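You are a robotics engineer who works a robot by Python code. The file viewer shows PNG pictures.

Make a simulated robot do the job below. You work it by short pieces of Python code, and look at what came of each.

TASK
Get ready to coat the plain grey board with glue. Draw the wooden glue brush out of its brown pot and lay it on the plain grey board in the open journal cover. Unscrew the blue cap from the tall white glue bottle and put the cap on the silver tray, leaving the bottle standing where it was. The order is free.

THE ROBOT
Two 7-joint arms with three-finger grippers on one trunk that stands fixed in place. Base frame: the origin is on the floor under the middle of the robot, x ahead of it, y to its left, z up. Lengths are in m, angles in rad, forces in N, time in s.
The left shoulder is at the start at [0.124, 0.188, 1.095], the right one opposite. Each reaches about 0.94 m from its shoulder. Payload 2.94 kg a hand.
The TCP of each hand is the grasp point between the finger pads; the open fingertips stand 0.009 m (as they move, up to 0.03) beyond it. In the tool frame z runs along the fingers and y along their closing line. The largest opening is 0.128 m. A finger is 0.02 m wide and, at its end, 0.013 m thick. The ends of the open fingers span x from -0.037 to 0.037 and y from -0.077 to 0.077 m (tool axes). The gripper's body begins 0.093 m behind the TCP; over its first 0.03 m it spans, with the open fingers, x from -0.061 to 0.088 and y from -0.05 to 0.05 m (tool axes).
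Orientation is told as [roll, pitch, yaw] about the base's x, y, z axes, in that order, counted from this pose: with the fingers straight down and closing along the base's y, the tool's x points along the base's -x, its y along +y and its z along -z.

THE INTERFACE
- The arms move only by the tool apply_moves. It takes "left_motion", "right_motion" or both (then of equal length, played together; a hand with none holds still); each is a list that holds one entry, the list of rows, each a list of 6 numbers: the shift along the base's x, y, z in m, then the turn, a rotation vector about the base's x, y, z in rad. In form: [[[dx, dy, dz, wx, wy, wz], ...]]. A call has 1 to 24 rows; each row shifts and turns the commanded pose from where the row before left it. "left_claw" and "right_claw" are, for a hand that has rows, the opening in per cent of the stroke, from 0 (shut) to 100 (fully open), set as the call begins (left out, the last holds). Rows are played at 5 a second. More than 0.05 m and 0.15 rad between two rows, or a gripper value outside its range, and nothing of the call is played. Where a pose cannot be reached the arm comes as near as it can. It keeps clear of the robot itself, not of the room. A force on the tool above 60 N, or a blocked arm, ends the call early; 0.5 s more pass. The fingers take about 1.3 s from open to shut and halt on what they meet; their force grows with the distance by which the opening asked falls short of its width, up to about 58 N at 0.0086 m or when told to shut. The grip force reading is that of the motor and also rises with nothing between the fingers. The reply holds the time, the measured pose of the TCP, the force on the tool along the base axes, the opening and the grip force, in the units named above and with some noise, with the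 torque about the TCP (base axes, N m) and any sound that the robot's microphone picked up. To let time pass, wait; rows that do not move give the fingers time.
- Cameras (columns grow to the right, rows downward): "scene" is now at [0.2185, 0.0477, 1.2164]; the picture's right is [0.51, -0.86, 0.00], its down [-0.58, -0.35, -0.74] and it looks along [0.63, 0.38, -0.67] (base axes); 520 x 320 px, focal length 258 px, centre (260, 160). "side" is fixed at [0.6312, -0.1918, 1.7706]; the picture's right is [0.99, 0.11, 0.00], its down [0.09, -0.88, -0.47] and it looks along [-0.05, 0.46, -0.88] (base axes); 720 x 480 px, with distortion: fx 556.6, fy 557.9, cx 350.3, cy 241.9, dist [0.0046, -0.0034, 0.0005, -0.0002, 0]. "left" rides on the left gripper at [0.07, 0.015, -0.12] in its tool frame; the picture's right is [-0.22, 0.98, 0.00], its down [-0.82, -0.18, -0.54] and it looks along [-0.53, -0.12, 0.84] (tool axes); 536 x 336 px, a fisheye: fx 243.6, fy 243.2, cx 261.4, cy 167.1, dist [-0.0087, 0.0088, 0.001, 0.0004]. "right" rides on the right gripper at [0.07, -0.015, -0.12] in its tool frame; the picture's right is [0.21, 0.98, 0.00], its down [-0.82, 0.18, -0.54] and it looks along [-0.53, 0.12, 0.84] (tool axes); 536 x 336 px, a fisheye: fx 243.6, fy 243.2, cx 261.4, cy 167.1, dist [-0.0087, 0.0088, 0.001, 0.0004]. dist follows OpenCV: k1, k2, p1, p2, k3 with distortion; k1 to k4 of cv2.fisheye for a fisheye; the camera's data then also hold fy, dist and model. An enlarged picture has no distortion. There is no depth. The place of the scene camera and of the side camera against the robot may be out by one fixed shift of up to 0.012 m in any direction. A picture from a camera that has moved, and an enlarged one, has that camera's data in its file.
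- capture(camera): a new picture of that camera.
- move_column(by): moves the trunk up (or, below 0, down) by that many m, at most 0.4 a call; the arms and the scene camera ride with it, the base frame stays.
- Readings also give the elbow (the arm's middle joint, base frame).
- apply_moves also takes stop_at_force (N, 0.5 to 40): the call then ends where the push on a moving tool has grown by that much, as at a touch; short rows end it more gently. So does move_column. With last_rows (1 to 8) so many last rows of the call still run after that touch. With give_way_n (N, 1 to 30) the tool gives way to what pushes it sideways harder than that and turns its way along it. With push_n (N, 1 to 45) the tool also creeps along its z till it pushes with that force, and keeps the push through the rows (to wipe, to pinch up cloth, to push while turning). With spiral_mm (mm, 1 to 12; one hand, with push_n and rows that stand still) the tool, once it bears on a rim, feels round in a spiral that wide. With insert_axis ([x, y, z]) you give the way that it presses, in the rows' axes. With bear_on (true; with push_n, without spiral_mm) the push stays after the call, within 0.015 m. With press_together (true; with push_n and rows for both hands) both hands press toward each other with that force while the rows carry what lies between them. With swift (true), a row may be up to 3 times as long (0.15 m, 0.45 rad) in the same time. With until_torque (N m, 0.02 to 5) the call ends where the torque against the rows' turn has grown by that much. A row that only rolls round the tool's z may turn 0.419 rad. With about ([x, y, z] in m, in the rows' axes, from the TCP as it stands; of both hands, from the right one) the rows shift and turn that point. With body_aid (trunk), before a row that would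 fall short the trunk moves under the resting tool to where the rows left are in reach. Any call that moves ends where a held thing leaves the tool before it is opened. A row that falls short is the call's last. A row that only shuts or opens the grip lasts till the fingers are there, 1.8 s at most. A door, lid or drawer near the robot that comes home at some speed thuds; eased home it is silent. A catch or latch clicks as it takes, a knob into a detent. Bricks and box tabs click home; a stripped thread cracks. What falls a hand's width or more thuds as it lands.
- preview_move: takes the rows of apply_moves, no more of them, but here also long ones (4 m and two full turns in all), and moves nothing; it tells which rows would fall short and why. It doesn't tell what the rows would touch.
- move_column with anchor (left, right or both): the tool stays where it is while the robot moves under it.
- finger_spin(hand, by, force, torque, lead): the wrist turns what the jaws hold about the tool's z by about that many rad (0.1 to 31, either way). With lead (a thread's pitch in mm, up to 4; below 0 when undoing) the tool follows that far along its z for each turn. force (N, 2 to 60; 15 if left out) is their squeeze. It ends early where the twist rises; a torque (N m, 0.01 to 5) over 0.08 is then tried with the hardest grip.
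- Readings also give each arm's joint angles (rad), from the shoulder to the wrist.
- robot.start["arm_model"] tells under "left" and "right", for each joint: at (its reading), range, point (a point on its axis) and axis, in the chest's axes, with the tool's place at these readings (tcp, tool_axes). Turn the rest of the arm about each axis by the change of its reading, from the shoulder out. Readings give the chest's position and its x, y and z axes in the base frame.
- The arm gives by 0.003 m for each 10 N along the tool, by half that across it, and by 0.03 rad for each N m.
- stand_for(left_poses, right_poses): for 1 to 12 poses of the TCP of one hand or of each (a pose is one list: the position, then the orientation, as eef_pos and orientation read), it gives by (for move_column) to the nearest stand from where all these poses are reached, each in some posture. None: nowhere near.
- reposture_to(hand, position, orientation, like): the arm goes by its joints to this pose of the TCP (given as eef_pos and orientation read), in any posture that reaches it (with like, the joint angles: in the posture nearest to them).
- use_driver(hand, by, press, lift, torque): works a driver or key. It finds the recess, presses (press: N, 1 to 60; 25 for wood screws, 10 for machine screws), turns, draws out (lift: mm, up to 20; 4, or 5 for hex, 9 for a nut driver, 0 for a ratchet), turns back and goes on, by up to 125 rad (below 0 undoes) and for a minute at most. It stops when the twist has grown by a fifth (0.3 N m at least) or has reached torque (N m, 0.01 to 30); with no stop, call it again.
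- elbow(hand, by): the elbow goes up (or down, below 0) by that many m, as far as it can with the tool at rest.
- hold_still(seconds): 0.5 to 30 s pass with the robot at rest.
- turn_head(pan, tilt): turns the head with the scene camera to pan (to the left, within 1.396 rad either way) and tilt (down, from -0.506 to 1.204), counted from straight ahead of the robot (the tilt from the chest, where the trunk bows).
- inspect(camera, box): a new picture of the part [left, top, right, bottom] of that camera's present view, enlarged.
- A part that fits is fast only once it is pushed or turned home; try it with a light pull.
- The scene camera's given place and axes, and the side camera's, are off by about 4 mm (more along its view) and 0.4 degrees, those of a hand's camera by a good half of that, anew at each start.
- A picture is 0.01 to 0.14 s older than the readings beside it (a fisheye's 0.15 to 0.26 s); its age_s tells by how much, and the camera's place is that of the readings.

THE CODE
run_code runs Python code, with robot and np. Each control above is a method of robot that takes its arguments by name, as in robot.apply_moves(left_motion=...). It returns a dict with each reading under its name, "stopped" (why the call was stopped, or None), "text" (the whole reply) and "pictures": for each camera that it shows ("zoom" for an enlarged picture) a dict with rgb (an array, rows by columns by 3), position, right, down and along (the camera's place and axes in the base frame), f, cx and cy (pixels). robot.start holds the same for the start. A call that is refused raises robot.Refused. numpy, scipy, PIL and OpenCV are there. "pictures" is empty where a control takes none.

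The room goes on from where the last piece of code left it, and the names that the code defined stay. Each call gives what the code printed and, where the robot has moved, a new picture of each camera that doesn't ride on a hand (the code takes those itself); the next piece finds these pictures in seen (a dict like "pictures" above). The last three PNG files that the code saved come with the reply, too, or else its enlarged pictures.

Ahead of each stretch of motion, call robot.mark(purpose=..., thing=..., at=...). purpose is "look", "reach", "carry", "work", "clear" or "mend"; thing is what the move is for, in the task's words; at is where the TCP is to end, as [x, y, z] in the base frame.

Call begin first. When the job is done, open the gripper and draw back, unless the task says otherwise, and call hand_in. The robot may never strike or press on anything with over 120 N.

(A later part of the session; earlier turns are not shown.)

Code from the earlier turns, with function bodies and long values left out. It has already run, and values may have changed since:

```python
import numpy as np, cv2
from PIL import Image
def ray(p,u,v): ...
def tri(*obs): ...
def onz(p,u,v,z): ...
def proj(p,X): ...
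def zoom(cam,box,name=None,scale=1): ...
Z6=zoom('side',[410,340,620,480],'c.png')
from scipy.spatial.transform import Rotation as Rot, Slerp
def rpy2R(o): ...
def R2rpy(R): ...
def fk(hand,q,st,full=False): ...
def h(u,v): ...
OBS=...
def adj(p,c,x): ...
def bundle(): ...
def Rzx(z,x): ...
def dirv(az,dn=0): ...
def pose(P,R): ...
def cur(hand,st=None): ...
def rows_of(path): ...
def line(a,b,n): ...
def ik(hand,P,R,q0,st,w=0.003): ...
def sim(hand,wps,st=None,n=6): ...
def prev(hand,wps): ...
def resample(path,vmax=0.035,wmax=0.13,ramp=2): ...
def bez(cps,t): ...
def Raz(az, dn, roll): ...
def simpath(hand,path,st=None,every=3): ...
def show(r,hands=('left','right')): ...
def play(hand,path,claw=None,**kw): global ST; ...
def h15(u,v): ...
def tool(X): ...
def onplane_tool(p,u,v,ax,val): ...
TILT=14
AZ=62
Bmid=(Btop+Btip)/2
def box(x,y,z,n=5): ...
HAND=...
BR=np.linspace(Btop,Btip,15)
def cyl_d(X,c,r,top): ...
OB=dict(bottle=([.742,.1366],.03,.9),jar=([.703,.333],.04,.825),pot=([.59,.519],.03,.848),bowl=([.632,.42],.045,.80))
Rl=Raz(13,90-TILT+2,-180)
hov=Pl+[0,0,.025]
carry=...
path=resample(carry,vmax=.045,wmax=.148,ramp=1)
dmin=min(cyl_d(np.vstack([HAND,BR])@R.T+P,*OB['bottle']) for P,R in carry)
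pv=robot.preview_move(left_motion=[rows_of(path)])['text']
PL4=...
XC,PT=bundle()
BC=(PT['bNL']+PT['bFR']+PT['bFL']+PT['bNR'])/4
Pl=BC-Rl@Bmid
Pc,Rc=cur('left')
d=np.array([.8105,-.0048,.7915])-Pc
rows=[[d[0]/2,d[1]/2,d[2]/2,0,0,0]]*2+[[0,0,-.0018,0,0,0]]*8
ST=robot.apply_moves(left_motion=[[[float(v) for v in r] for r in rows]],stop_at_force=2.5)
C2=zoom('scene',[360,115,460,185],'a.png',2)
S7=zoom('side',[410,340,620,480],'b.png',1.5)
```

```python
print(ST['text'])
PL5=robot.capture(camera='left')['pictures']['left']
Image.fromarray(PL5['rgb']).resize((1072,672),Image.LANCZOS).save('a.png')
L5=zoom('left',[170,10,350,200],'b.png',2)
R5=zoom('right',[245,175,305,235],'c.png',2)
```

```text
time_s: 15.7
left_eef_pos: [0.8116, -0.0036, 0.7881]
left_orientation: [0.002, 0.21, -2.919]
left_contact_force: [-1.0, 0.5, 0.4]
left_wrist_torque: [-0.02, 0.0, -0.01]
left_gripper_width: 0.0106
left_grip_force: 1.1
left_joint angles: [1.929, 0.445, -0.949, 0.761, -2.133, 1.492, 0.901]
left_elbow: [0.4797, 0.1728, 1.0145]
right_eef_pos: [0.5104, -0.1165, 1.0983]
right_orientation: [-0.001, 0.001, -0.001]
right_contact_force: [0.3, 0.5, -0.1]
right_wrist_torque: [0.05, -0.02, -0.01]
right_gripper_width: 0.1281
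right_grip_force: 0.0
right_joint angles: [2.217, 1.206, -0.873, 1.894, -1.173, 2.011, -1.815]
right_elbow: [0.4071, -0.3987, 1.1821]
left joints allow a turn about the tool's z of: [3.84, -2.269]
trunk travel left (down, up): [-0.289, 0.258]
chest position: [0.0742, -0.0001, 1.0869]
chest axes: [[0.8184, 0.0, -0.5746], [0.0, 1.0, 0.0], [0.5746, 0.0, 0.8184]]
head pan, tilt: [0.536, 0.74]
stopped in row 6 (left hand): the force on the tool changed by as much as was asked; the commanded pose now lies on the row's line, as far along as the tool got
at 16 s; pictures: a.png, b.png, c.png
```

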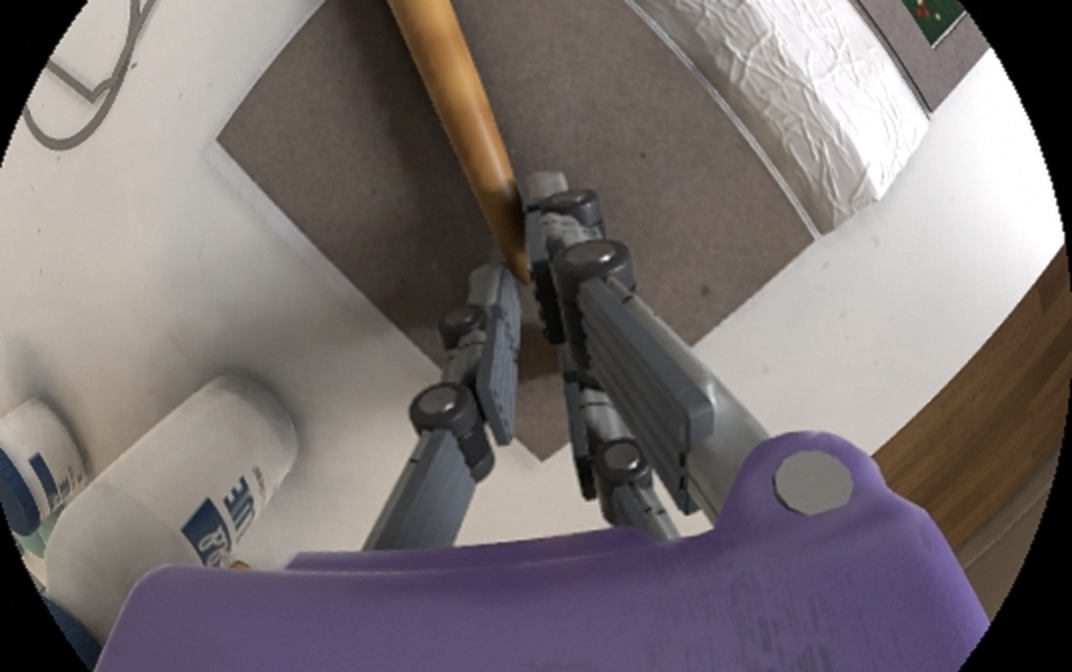

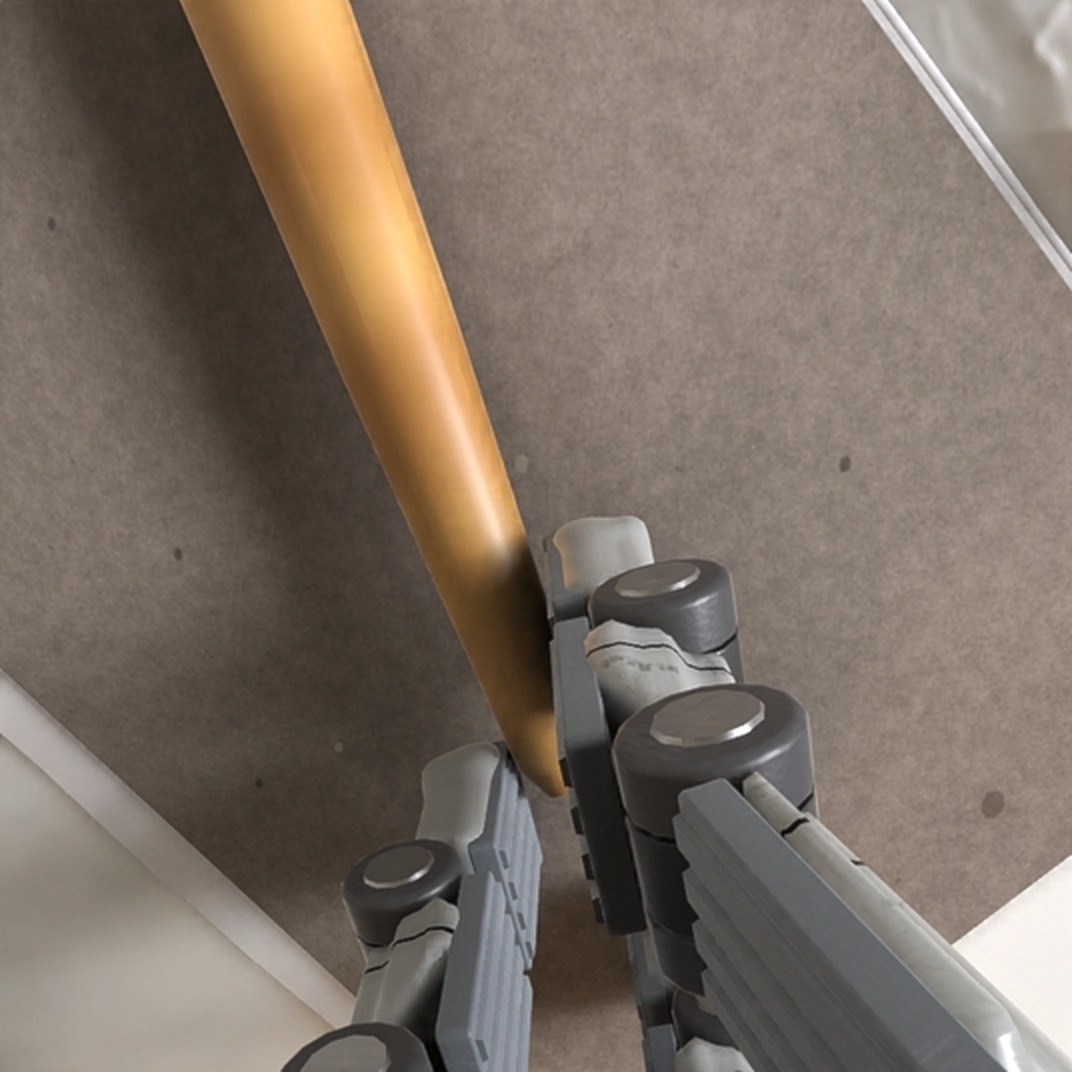

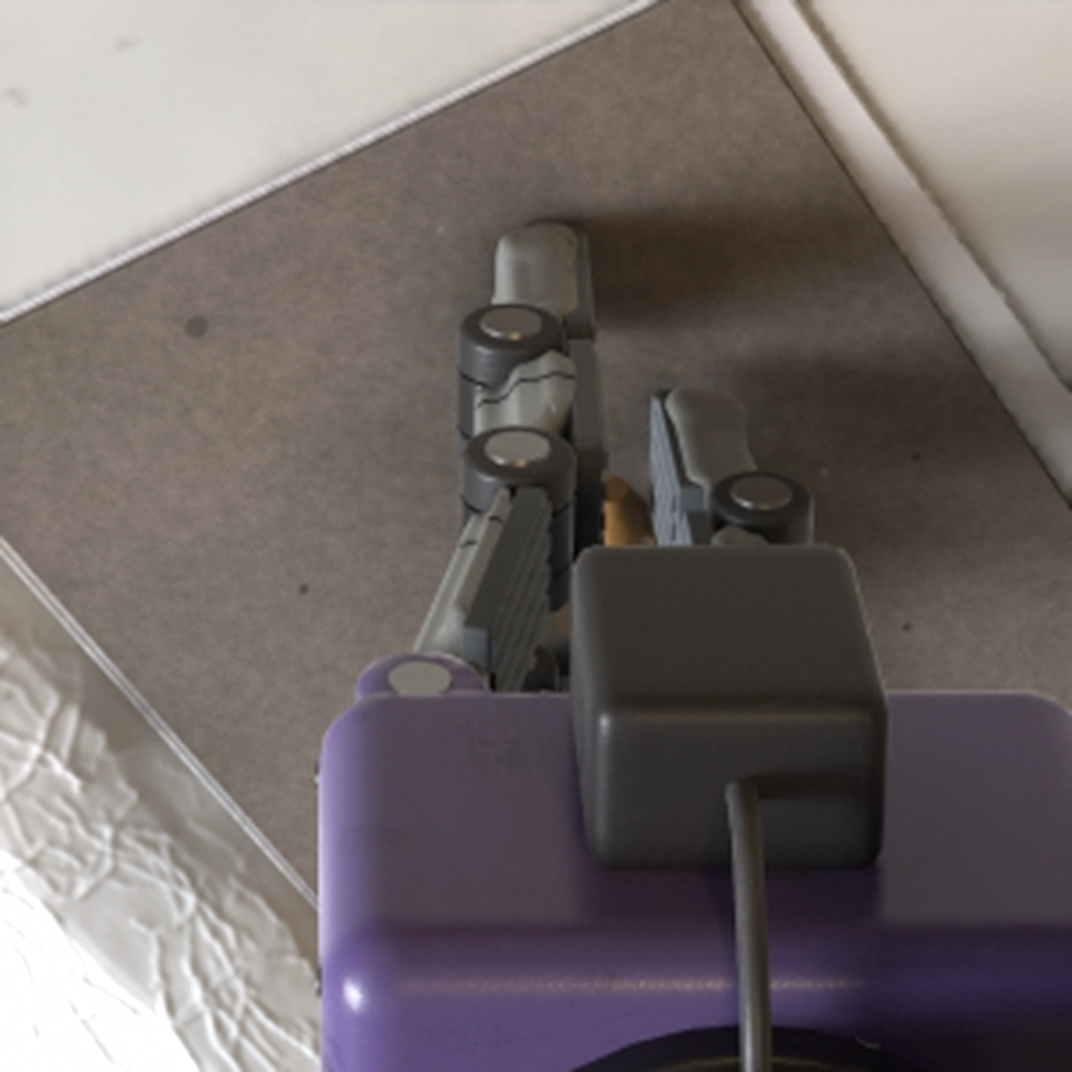

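```python
OBS['spot1'].append(('left',L5,*h(992,804)))
OBS['spot2'].append(('left',L5,*h(845,464)))
OBS['spot3'].append(('left',L5,*h(178,554)))
XC,PT=bundle()
Pc,Rc=cur('left')
La=adj(L5,'left',XC);Sa=adj(S7,'side',XC);Ca=adj(C2,'scene',XC);Ra=adj(R5,'right',XC)
E,e=tri((La,*h(566,795)),(Ca,*h(421,382)),(Ra,*h(612,483)));print('handle end',E,tool(E),e)
zb=PT['spot2'][2]
tipb=onz(Sa,*h15(862,286),zb+.009);fer=onz(Sa,*h15(693,330),zb+.010);hm=onz(Sa,*h15(457,406),zb+.012)
print('tip',tipb,'ferrule',fer,'handle',hm,np.linalg.norm(tipb-E),np.degrees(np.arctan2(*(tipb-E)[1::-1])))
for (u1,v1,u2,v2) in ((209,55,352,0),(340,375,455,330),(440,590,528,550)):
    for z in (.008,.012):
        a=onz(La,*h(u1,v1),zb+z);b=onz(La,*h(u2,v2),zb+z);print(z,(a+b)/2,np.linalg.norm(a-b))
F,e=tri((Ca,*h(428,515)),(Ra,*h(585,229)));print('rear finger corner',F,tool(F),e)
Z6a=adj(Z6,'side',XC)
p0,p1=onz(Z6a,520,50,zb),onz(Z6a,541,295,zb);q0,q1=onz(Sa,*h15(795,72),zb),onz(Sa,*h15(938,525),zb)
Lp=np.linalg.norm(q1-q0);u=(p1-p0)/np.linalg.norm(p1-p0)
print('pencil shift',np.linalg.norm((q0+q1)/2-(p0+u*Lp/2)),'turn',np.degrees(np.arccos(u@(q1-q0)/Lp)),'tip shift',np.linalg.norm(q1-(p0+u*Lp)))
```

```text
cost 51.18538073753155 shift [-0.0044 -0.0013 -0.0049]
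[[-0.0014  0.0021  0.0013 -0.0021 -0.0062 -0.    ]
 [ 0.0007  0.0004 -0.0035  0.0007  0.0009 -0.002 ]
 [-0.0028 -0.0017 -0.0041  0.0048 -0.0023  0.0022]
 [-0.0011  0.0008 -0.0003 -0.0012 -0.0013 -0.0006]]
bNL [ 0.739  -0.0076  0.7468] [0.0006 0.0005 0.0015]
bFR [0.9765 0.0224 0.7476] [0.0014 0.0007 0.0018]
bFL [0.8779 0.126  0.7468] [0.0009 0.0008 0.0018]
bNR [ 0.8383 -0.1119  0.747 ] [0.0009 0.0008 0.0016]
spot1 [ 0.8146 -0.0669  0.7493] [0.0007 0.0006 0.0015]
spot2 [ 0.863  -0.0398  0.7489] [0.0008 0.0006 0.0016]
spot3 [0.8496 0.0551 0.7506] [0.0008 0.0006 0.0018]
folder [0.6805 0.2205 0.7505] [0.0009 0.0006 0.0016]
cap [0.7428 0.1348 0.8963] [0.001  0.0005 0.0014]
brush [0.5899 0.5174 0.9556] [0.0008 0.0012 0.0009]
pot [0.59   0.5174 0.8452] [0.0011 0.0017 0.0011]
cup [0.5263 0.5946 0.8349] [0.001  0.0024 0.0016]
handle end [ 0.8178 -0.0026  0.7662] [0.0016 0.0003 0.0227] [0.0008, 0.0006, 0.0006]
tip [1.0105 0.0714 0.7579] ferrule [0.9508 0.0495 0.7589] handle [0.8687 0.0146 0.7609] 0.20656612663992613 20.990150198782896
0.008 [0.9114 0.0351 0.7569] 0.018931648936253914
0.012 [0.9102 0.0341 0.7609] 0.018476527396936195
0.008 [0.8756 0.022  0.7569] 0.01656440576635601
0.012 [0.8752 0.0213 0.7609] 0.01616619334039925
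0.008 [0.8479 0.0106 0.7569] 0.013740992863390254
0.012 [0.8482 0.0102 0.7609] 0.013410655984400024
rear finger corner [ 0.7826 -0.0156  0.7514] [-0.0379  0.0052  0.0294] [0.0005, 0.0005]
pencil shift 0.02313508070679971 turn 12.693952292261297 tip shift 0.04062037561634326
at 16 s; pictures: none, as the robot has not moved
```

```python
for sdist in (.045,.055,.07):
    for lean in (0,3,6):
        R_=Raz(20,90-lean,-180);g=E+sdist*dirv(21.3);P_=g-0.02*R_[:,2];P_[2]=.752-(R_@[-.037,0,.0295])[2]
        print(sdist,lean,P_,robot.preview_move(left_motion=[rows_of([cur('left'),(P_,R_)])])['text'][35:190])
print(fk('left',ST['left_joint angles'],ST,True)[2])
```

```text
0.045 0 [0.8598 0.0138 0.7815] row 1: the arm is stretched; short by 0.034 m and 0.157 rad; no clear posture reaches the last pose from here; it does with the tool turned by [-0.227, -0.
0.045 3 [0.8588 0.0134 0.7834] row 1: the arm is stretched; short by 0.031 m and 0.122 rad; no clear posture reaches the last pose from here; it does with the tool turned by [-0.227, -0.
0.045 6 [0.8578 0.0131 0.7852] row 1: the arm would meet the robot's body; short by 0.028 m and 0.105 rad; no clear posture reaches the last pose from here; it does with the tool turned 
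0.055 0 [0.8691 0.0174 0.7815] row 1: the arm would meet the robot's body; short by 0.044 m and 0.175 rad; no clear posture reaches the last pose from here; with body_aid the robot looks
0.055 3 [0.8681 0.017  0.7834] row 1: the arm is stretched; short by 0.039 m and 0.14 rad; no clear posture reaches the last pose from here; it does with the tool turned by [-0.227, -0.4
0.055 6 [0.8671 0.0167 0.7852] row 1: the arm is stretched; short by 0.036 m and 0.105 rad; no clear posture reaches the last pose from here; it does with the tool turned by [-0.209, -0.
0.07 0 [0.883  0.0229 0.7815] row 1: the arm is stretched; short by 0.056 m and 0.175 rad; no clear posture reaches the last pose from here; with body_aid the robot looks for a place fr
0.07 3 [0.8821 0.0225 0.7834] row 1: the arm is stretched; short by 0.052 m and 0.14 rad; no clear posture reaches the last pose from here; with body_aid the robot looks for a place fro
0.07 6 [0.8811 0.0221 0.7852] row 1: the arm is stretched; short by 0.049 m and 0.122 rad; no clear posture reaches the last pose from here; it does with the tool turned by [-0.209, -0.
[[ 0.0906  0.1255  1.0754]
 [ 0.1231  0.1899  1.0866]
 [ 0.2293  0.1938  1.0619]
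 [ 0.4808  0.1733  1.0142]
 [ 0.5831  0.1284  1.008 ]
 [ 0.7613 -0.0141  1.0208]
 [ 0.7726 -0.0117  0.9669]]
at 16 s; pictures: scene, side
```

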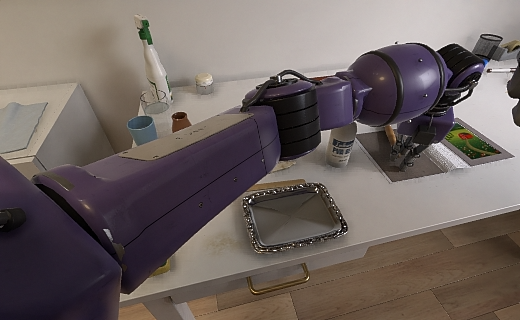

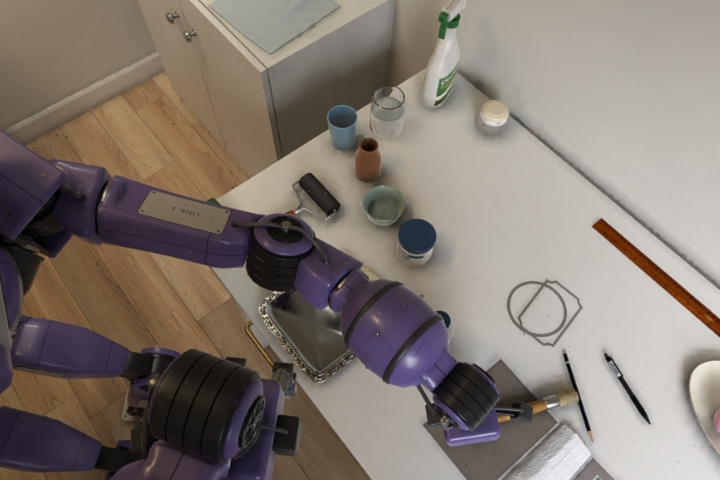

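```python
import re
def pvs(hand,P_,R_):
    t=robot.preview_move(**{hand+'_motion':[rows_of([cur(hand),(np.array(P_),R_)])]})['text']
    if t.startswith('every'):return 'ok'
    m=re.search(r'trunk moved by (\S+) m',t)
    return m.group(1) if m else ('post' if 'another posture' in t else 'no')
for hand,roll in (('left',-180),('right',0),('right',-180)):
    for y in (.015,.188 if hand=='left' else -.188):
        print(hand,roll,y,[(round(float(x),2),pvs(hand,[x,y,.782],Raz(20,90,roll)),robot.stand_for(**{hand+'_poses':[pose([x,y,.782],Raz(20,90,roll))]})['by']) for x in np.arange(.77,.90,.01)])
```

```text
left -180 0.015 [(0.77, 'ok', -0.1), (0.78, 'ok', -0.1), (0.79, 'ok', -0.1), (0.8, 'ok', None), (0.81, 'no', None), (0.82, 'no', None), (0.83, 'no', None), (0.84, 'no', None), (0.85, 'no', None), (0.86, 'no', None), (0.87, 'no', None), (0.88, 'no', None), (0.89, 'no', None)]
left -180 0.188 [(0.77, 'ok', -0.1), (0.78, 'ok', -0.1), (0.79, 'ok', -0.1), (0.8, 'ok', -0.1), (0.81, 'ok', -0.1), (0.82, 'ok', None), (0.83, '-0.05', None), (0.84, 'no', None), (0.85, 'no', None), (0.86, 'no', None), (0.87, 'no', None), (0.88, 'no', None), (0.89, 'no', None)]
right 0 0.015 [(0.77, 'no', None), (0.78, 'no', None), (0.79, '-0.25', None), (0.8, 'no', None), (0.81, 'no', None), (0.82, 'no', None), (0.83, 'no', None), (0.84, 'no', None), (0.85, 'no', None), (0.86, 'no', None), (0.87, 'no', None), (0.88, 'no', None), (0.89, 'no', None)]
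right 0 -0.188 [(0.77, 'ok', -0.2), (0.78, 'post', -0.2), (0.79, 'post', -0.2), (0.8, 'post', -0.2), (0.81, 'post', -0.2), (0.82, 'post', None), (0.83, '-0.05', None), (0.84, '-0.05', None), (0.85, '-0.1', None), (0.86, 'no', None), (0.87, 'no', None), (0.88, 'no', None), (0.89, 'no', None)]
right -180 0.015 [(0.77, '-0.25', None), (0.78, '-0.25', None), (0.79, '-0.25', None), (0.8, '-0.25', None), (0.81, '-0.25', None), (0.82, '-0.15', None), (0.83, '-0.25', None), (0.84, '-0.25', None), (0.85, 'no', None), (0.86, 'no', None), (0.87, 'no', None), (0.88, 'no', None), (0.89, 'no', None)]
right -180 -0.188 [(0.77, 'ok', -0.2), (0.78, 'ok', -0.2), (0.79, 'ok', -0.2), (0.8, 'ok', -0.2), (0.81, 'ok', -0.2), (0.82, 'ok', None), (0.83, '-0.05', None), (0.84, '-0.05', None), (0.85, '-0.1', None), (0.86, '-0.15', None), (0.87, 'no', None), (0.88, 'no', None), (0.89, 'no', None)]
at 16 s; pictures: scene, side
```

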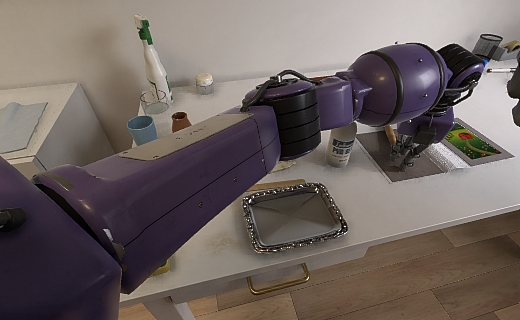

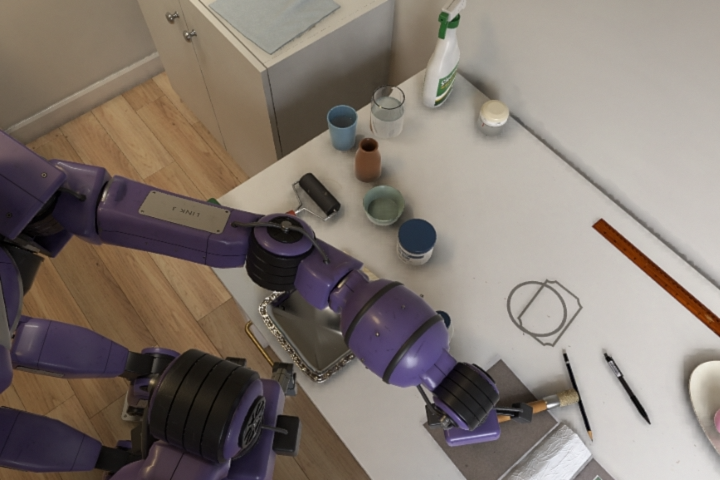

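```python
Pc,Rc=cur('left')
pin_t=np.array([.0133,0,.024]);pin=Pc+Rc@pin_t
def at_pin(X,yaw): 
    R_=Rot.from_euler('z',np.radians(yaw)).as_matrix()@Rc
    return (X-R_@pin_t,R_)
back=-dirv(23)
path=[(Pc,Rc),at_pin(pin+[0,0,.0015],3),at_pin(pin+[0,0,.003]+.001*back,6),at_pin(pin+[0,0,.003]+.004*back,7),at_pin(pin+[0,0,.003]+.009*back,7),at_pin(pin+[0,0,.003]+.014*back,7)]
robot.mark(purpose='mend',thing='wooden glue brush',at=[float(v) for v in at_pin(pin+[0,0,.003]+.064*back,7)[0]])
play('left',path)
L6=zoom('left',[170,10,350,200],'a.png',2)
S8=zoom('side',[410,340,620,480],'b.png',1.5)
C3=zoom('scene',[360,115,460,185],'c.png',2)
```

```text
t 17.1 stopped: None
left eef_pos=[0.8004, -0.0119, 0.7909] orientation=[0.004, 0.209, -2.788] contact_force=[-0.9, 0.5, 0.5] wrist_torque=[0.01, 0.01, 0.0] gripper_width=0.0106 grip_force=0.6 joint angles=[1.923, 0.442, -0.951, 0.81, -2.15, 1.536, 1.068] elbow=[0.4817, 0.1727, 1.0105]
chest [0.0743, -0.0001, 1.0869] {"left joints allow a turn about the tool's z of": [4.014, -2.094]}
at 17 s; pictures: scene, side, a.png, b.png, c.png
```

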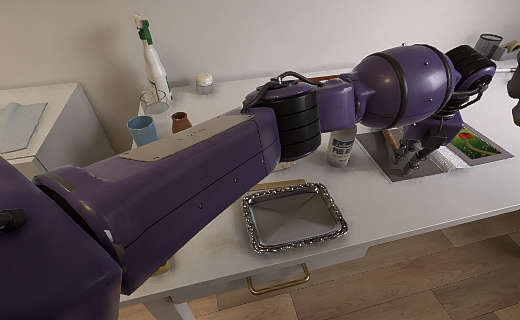

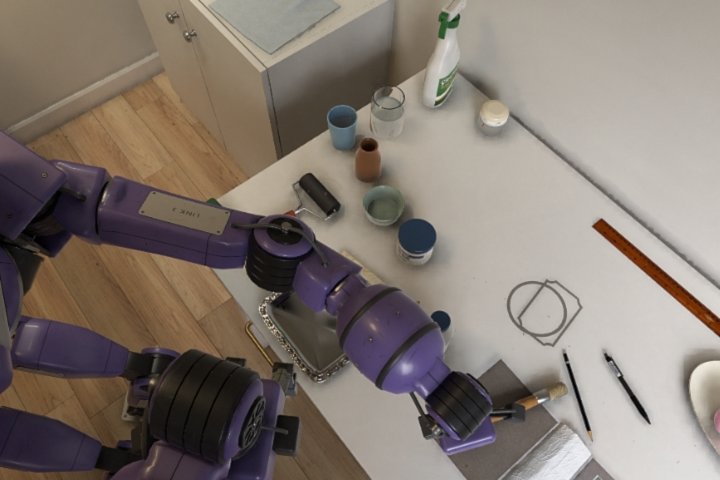

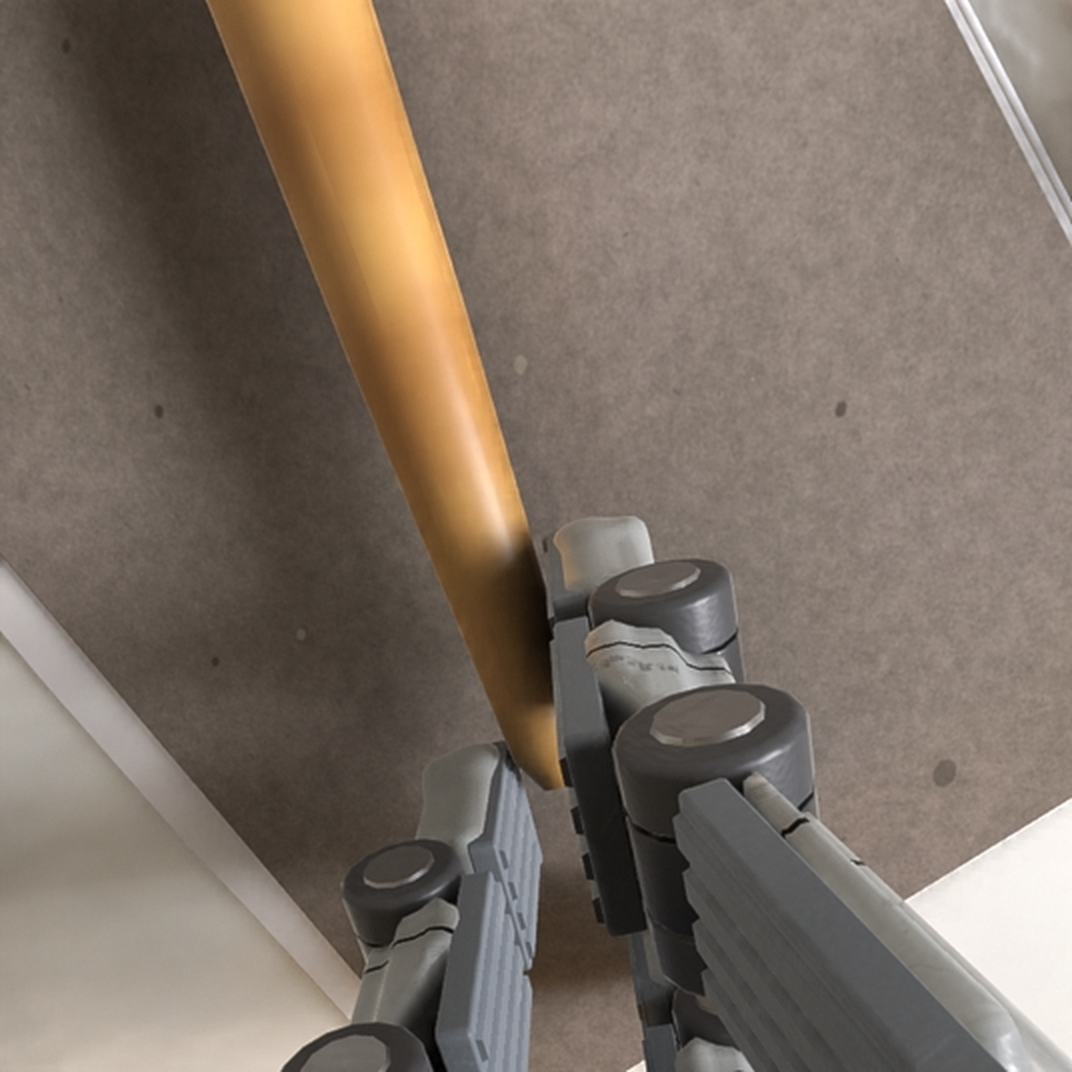

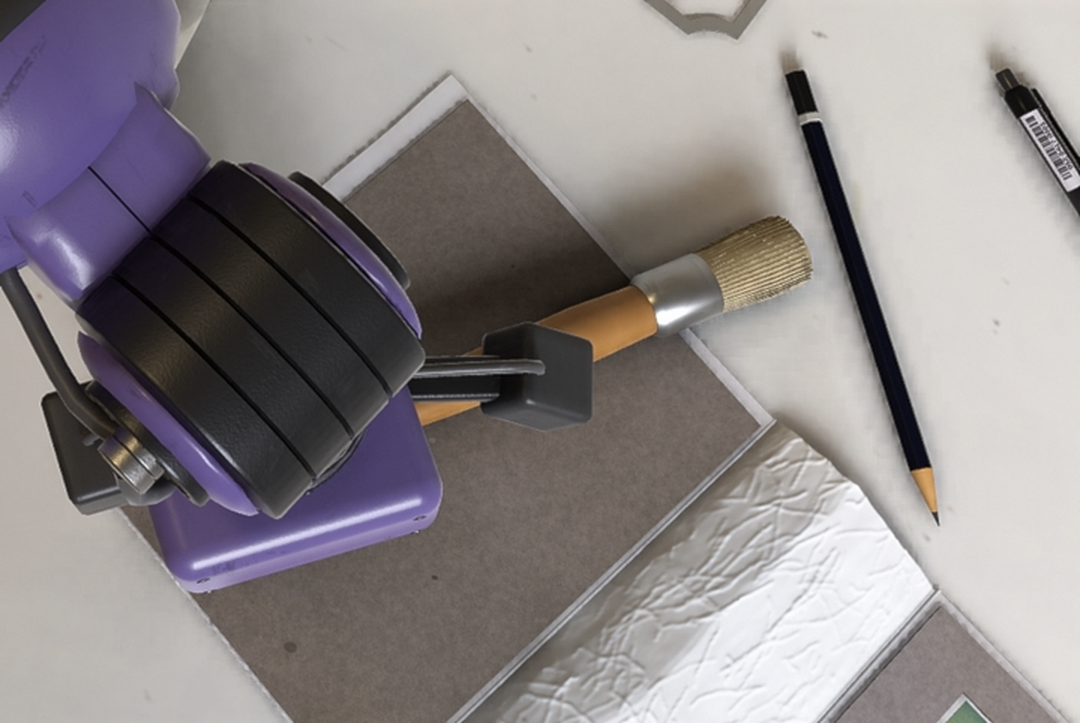

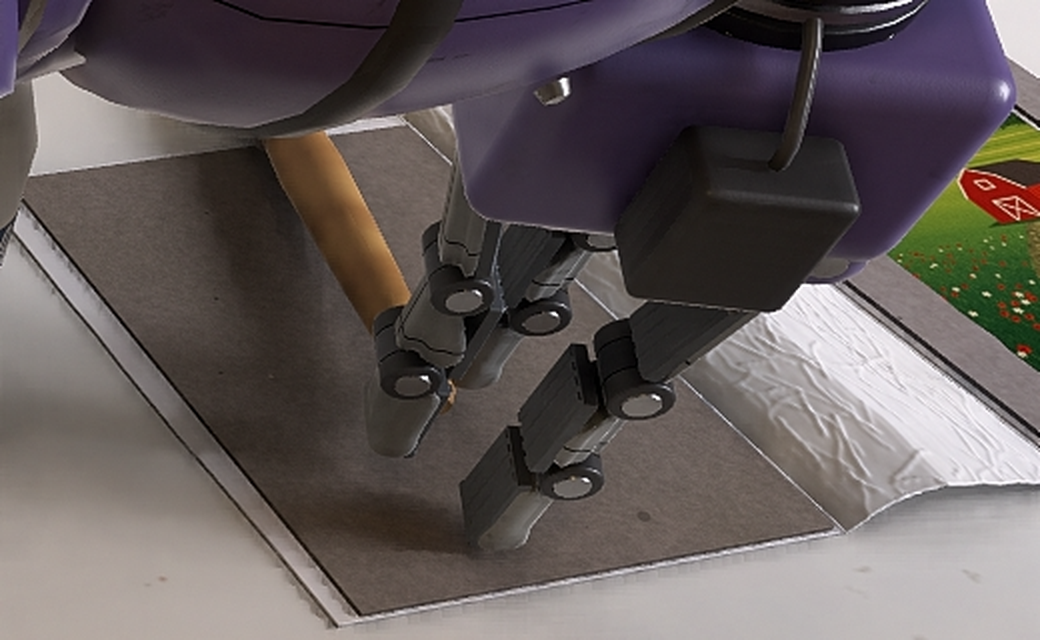

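```python
Pc,Rc=cur('left')
pin=Pc+Rc@pin_t;print(pin, Pc+Rc@[.002,0,.0227])
dxy=np.array([.746,-.015,0])-(Pc+Rc@[.002,0,.0227])*[1,1,0]
path=[(Pc,Rc)]
for t in np.linspace(0,1,31)[1:]:
    k=np.clip((t-.6)/.4,0,1)
    R_=Raz(20.2-7*t,78+6*k,-180)
    X=pin+dxy*t+[0,0,-.0062*k]
    path.append((X-R_@pin_t,R_))
print(path[-1][0],'lowest corner',[round(float((P+R@[-.038,0,.0295])[2]),4) for P,R in path[::5]])
path=resample(path,vmax=.006,wmax=.03,ramp=1);print(len(path))
robot.mark(purpose='mend',thing='wooden glue brush',at=[float(v) for v in path[-1][0]])
play('left',path)
L7=zoom('left',[170,10,350,200],'a.png',1.5)
S9=zoom('side',[410,340,620,480],'b.png',1.5)
C4=zoom('scene',[360,115,460,185],'c.png',2)
```

```text
[ 0.8173 -0.0058  0.7702] [ 0.8067 -0.0097  0.7691]
[ 0.7413 -0.0147  0.7865] lowest corner [0.7542, 0.7541, 0.7541, 0.7541, 0.754, 0.7535, 0.7531]
12
t 19.6 stopped: None
left eef_pos=[0.7398, -0.0143, 0.7875] orientation=[-0.002, 0.103, -2.914] contact_force=[-0.9, -0.4, 0.6] wrist_torque=[0.01, -0.06, -0.01] gripper_width=0.01 grip_force=0.0 joint angles=[1.843, 0.538, -0.93, 1.084, -2.058, 1.649, 1.08] elbow=[0.4767, 0.2144, 0.9924]
chest [0.0741, -0.0001, 1.0869] {"left joints allow a turn about the tool's z of": [4.014, -2.269]}
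at 20 s; pictures: scene, side, a.png, b.png, c.png
```

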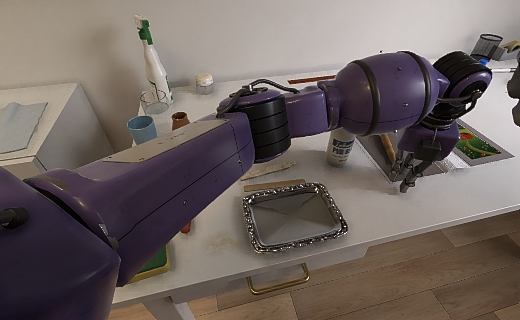

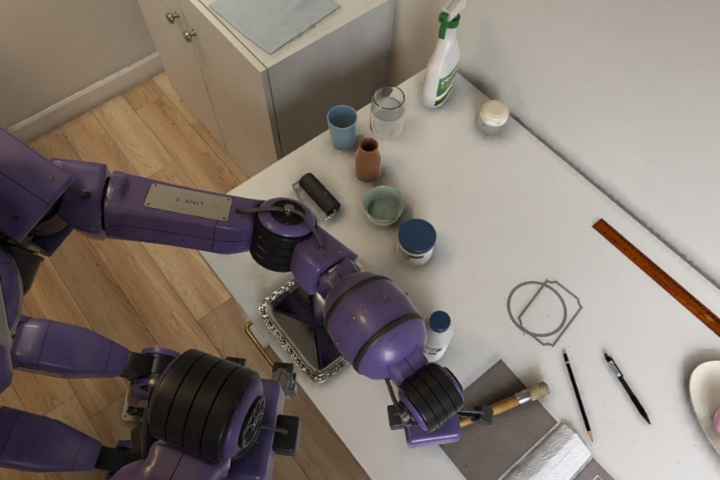

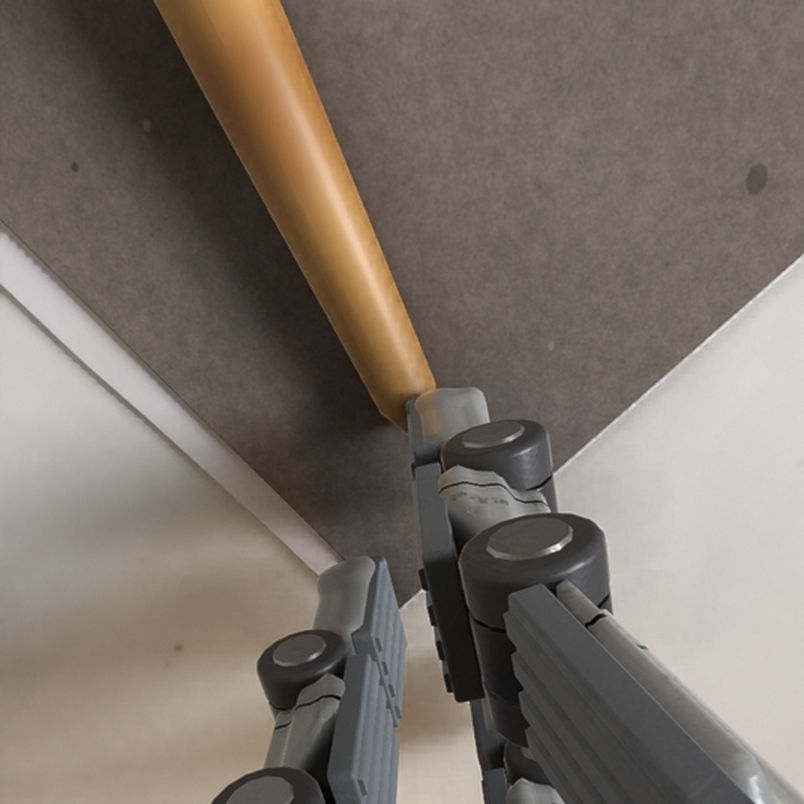

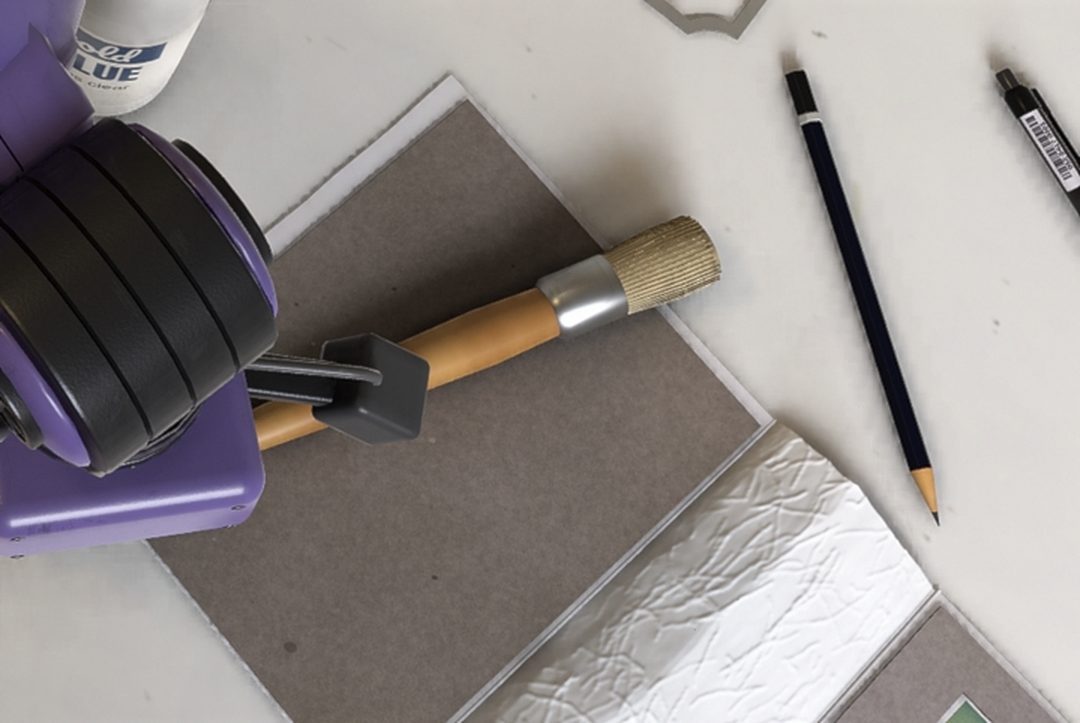

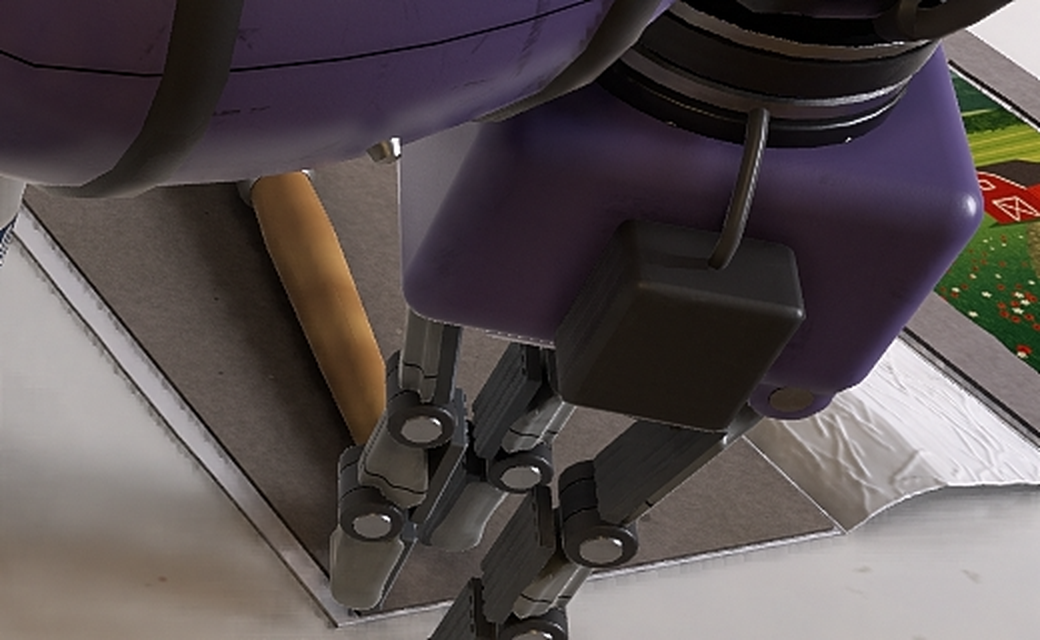

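```python
Pc,Rc=cur('left')
La=adj(L7,'left',XC);Sa=adj(S9,'side',XC);Ca=adj(C4,'scene',XC)
def plane(p,a,b):
    o,d1=ray(p,*a);_,d2=ray(p,*b);n=np.cross(d1,d2);n/=np.linalg.norm(n);return n,n@o
pl=[plane(La,h15(217,0),h15(403,395)),plane(Sa,h15(259,428),h15(548,311)),plane(Ca,h(283,190),h(377,430))]
def axis_at(x,pl):
    A=np.array([n[1:] for n,c in pl]);b=np.array([c-n[0]*x for n,c in pl]);yz=np.linalg.lstsq(A,b,rcond=None)[0]
    return np.r_[x,yz],A@yz-b
for x in (.775,.80,.82,.85,.90): print(*axis_at(x,pl))
for (u,v,z) in ((413,420,.7555),(403,395,.756),(316,205,.757),(217,0,.758)): print('L',onz(La,*h15(u,v),z))
for (u,v,z) in ((259,428,.757),(548,311,.761),(712,243,.763)): print('S',onz(Sa,*h15(u,v),z))
for x in (.812,.818,.824):
    print(x,[(lean,pvs('left',[x,.012,.783],Raz(24,90-lean,-180))) for lean in (1,2,3,4,5,6,7)])
```

```text
[ 0.775  -0.0115  0.7547] [-0.0012 -0.0012  0.    ]
[0.8    0.001  0.7563] [-0.0012 -0.0012  0.    ]
[0.82   0.011  0.7576] [-0.0012 -0.0012  0.    ]
[0.85   0.0259 0.7596] [-0.0011 -0.0011  0.    ]
[0.9    0.0508 0.7629] [-0.0011 -0.0011  0.    ]
L [ 0.7753 -0.0097  0.7555]
L [ 0.7797 -0.0079  0.756 ]
L [0.8094 0.0066 0.757 ]
L [0.8359 0.0202 0.758 ]
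S [0.8024 0.0008 0.757 ]
S [0.9005 0.0501 0.761 ]
S [0.9577 0.0794 0.763 ]
0.812 [(1, 'no'), (2, '-0.05'), (3, 'ok'), (4, 'ok'), (5, 'ok'), (6, 'ok'), (7, 'ok')]
0.818 [(1, 'no'), (2, 'no'), (3, 'no'), (4, '-0.05'), (5, 'ok'), (6, 'ok'), (7, 'ok')]
0.824 [(1, 'no'), (2, 'no'), (3, 'no'), (4, 'no'), (5, '-0.1'), (6, '-0.05'), (7, 'ok')]
at 20 s; pictures: scene, side
```

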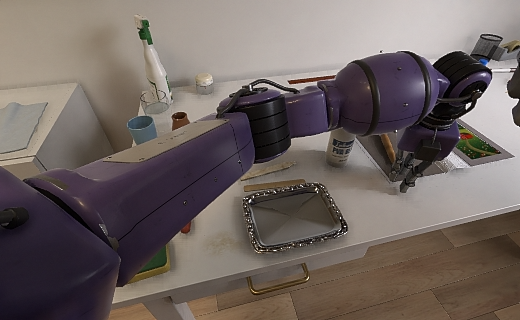

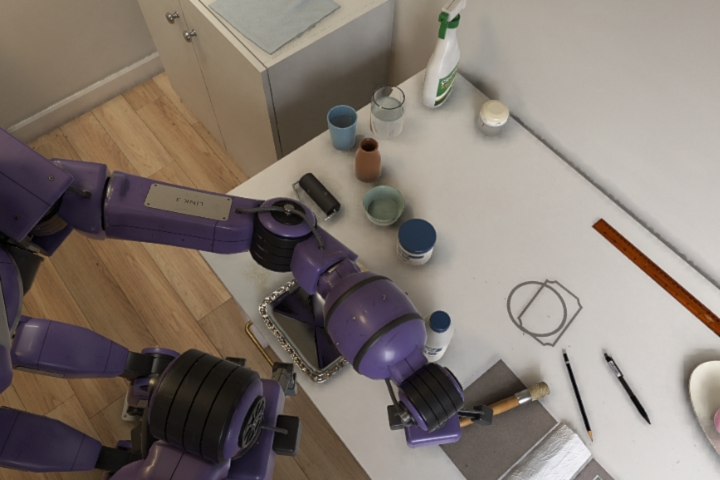

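```python
E2=np.array([.7753,-.0105,.755])
Rg=Raz(24.2,86,-180);g=E2+.043*dirv(26.3)
Pg=g-0.025*Rg[:,2];Pg[2]=.7518-(Rg@[-.038,0,.0295])[2];print(Pg)
sl=Slerp([0,1],Rot.from_matrix([Rc,Rg]))
path=resample([(bez([Pc,Pc+[.005,0,.016],Pg+[-.012,-.005,.016],Pg],t),sl(min(1,t*1.2)).as_matrix()) for t in np.linspace(0,1,30)],vmax=.014,wmax=.06,ramp=2)
pv=robot.preview_move(left_motion=[rows_of(path)])['text'];print(len(path),pv)
if pv.startswith('every'):
    robot.mark(purpose='mend',thing='wooden glue brush',at=[float(v) for v in Pg])
    play('left',path,claw=28)
    L8=zoom('left',[170,30,360,240],'a.png',2)
    R8=zoom('right',[245,175,305,235],'b.png',2)
    C5=zoom('scene',[360,115,460,185],'c.png',2)
```

```text
[0.8123 0.0078 0.7839]
9 every row is in reach
t 21.7 stopped: None
left eef_pos=[0.8133, 0.009, 0.7851] orientation=[0.003, 0.069, -2.72] contact_force=[-1.6, -0.3, 4.6] wrist_torque=[-0.17, 0.16, -0.04] gripper_width=0.0362 grip_force=0.0 joint angles=[2.066, 0.272, -0.923, 0.229, -2.042, 1.473, 0.805] elbow=[0.4798, 0.1008, 1.0471]
chest [0.0738, 0.0, 1.087] {"left joints allow a turn about the tool's z of": [3.84, -0.175]}
at 22 s; pictures: scene, side, a.png, b.png, c.png
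```

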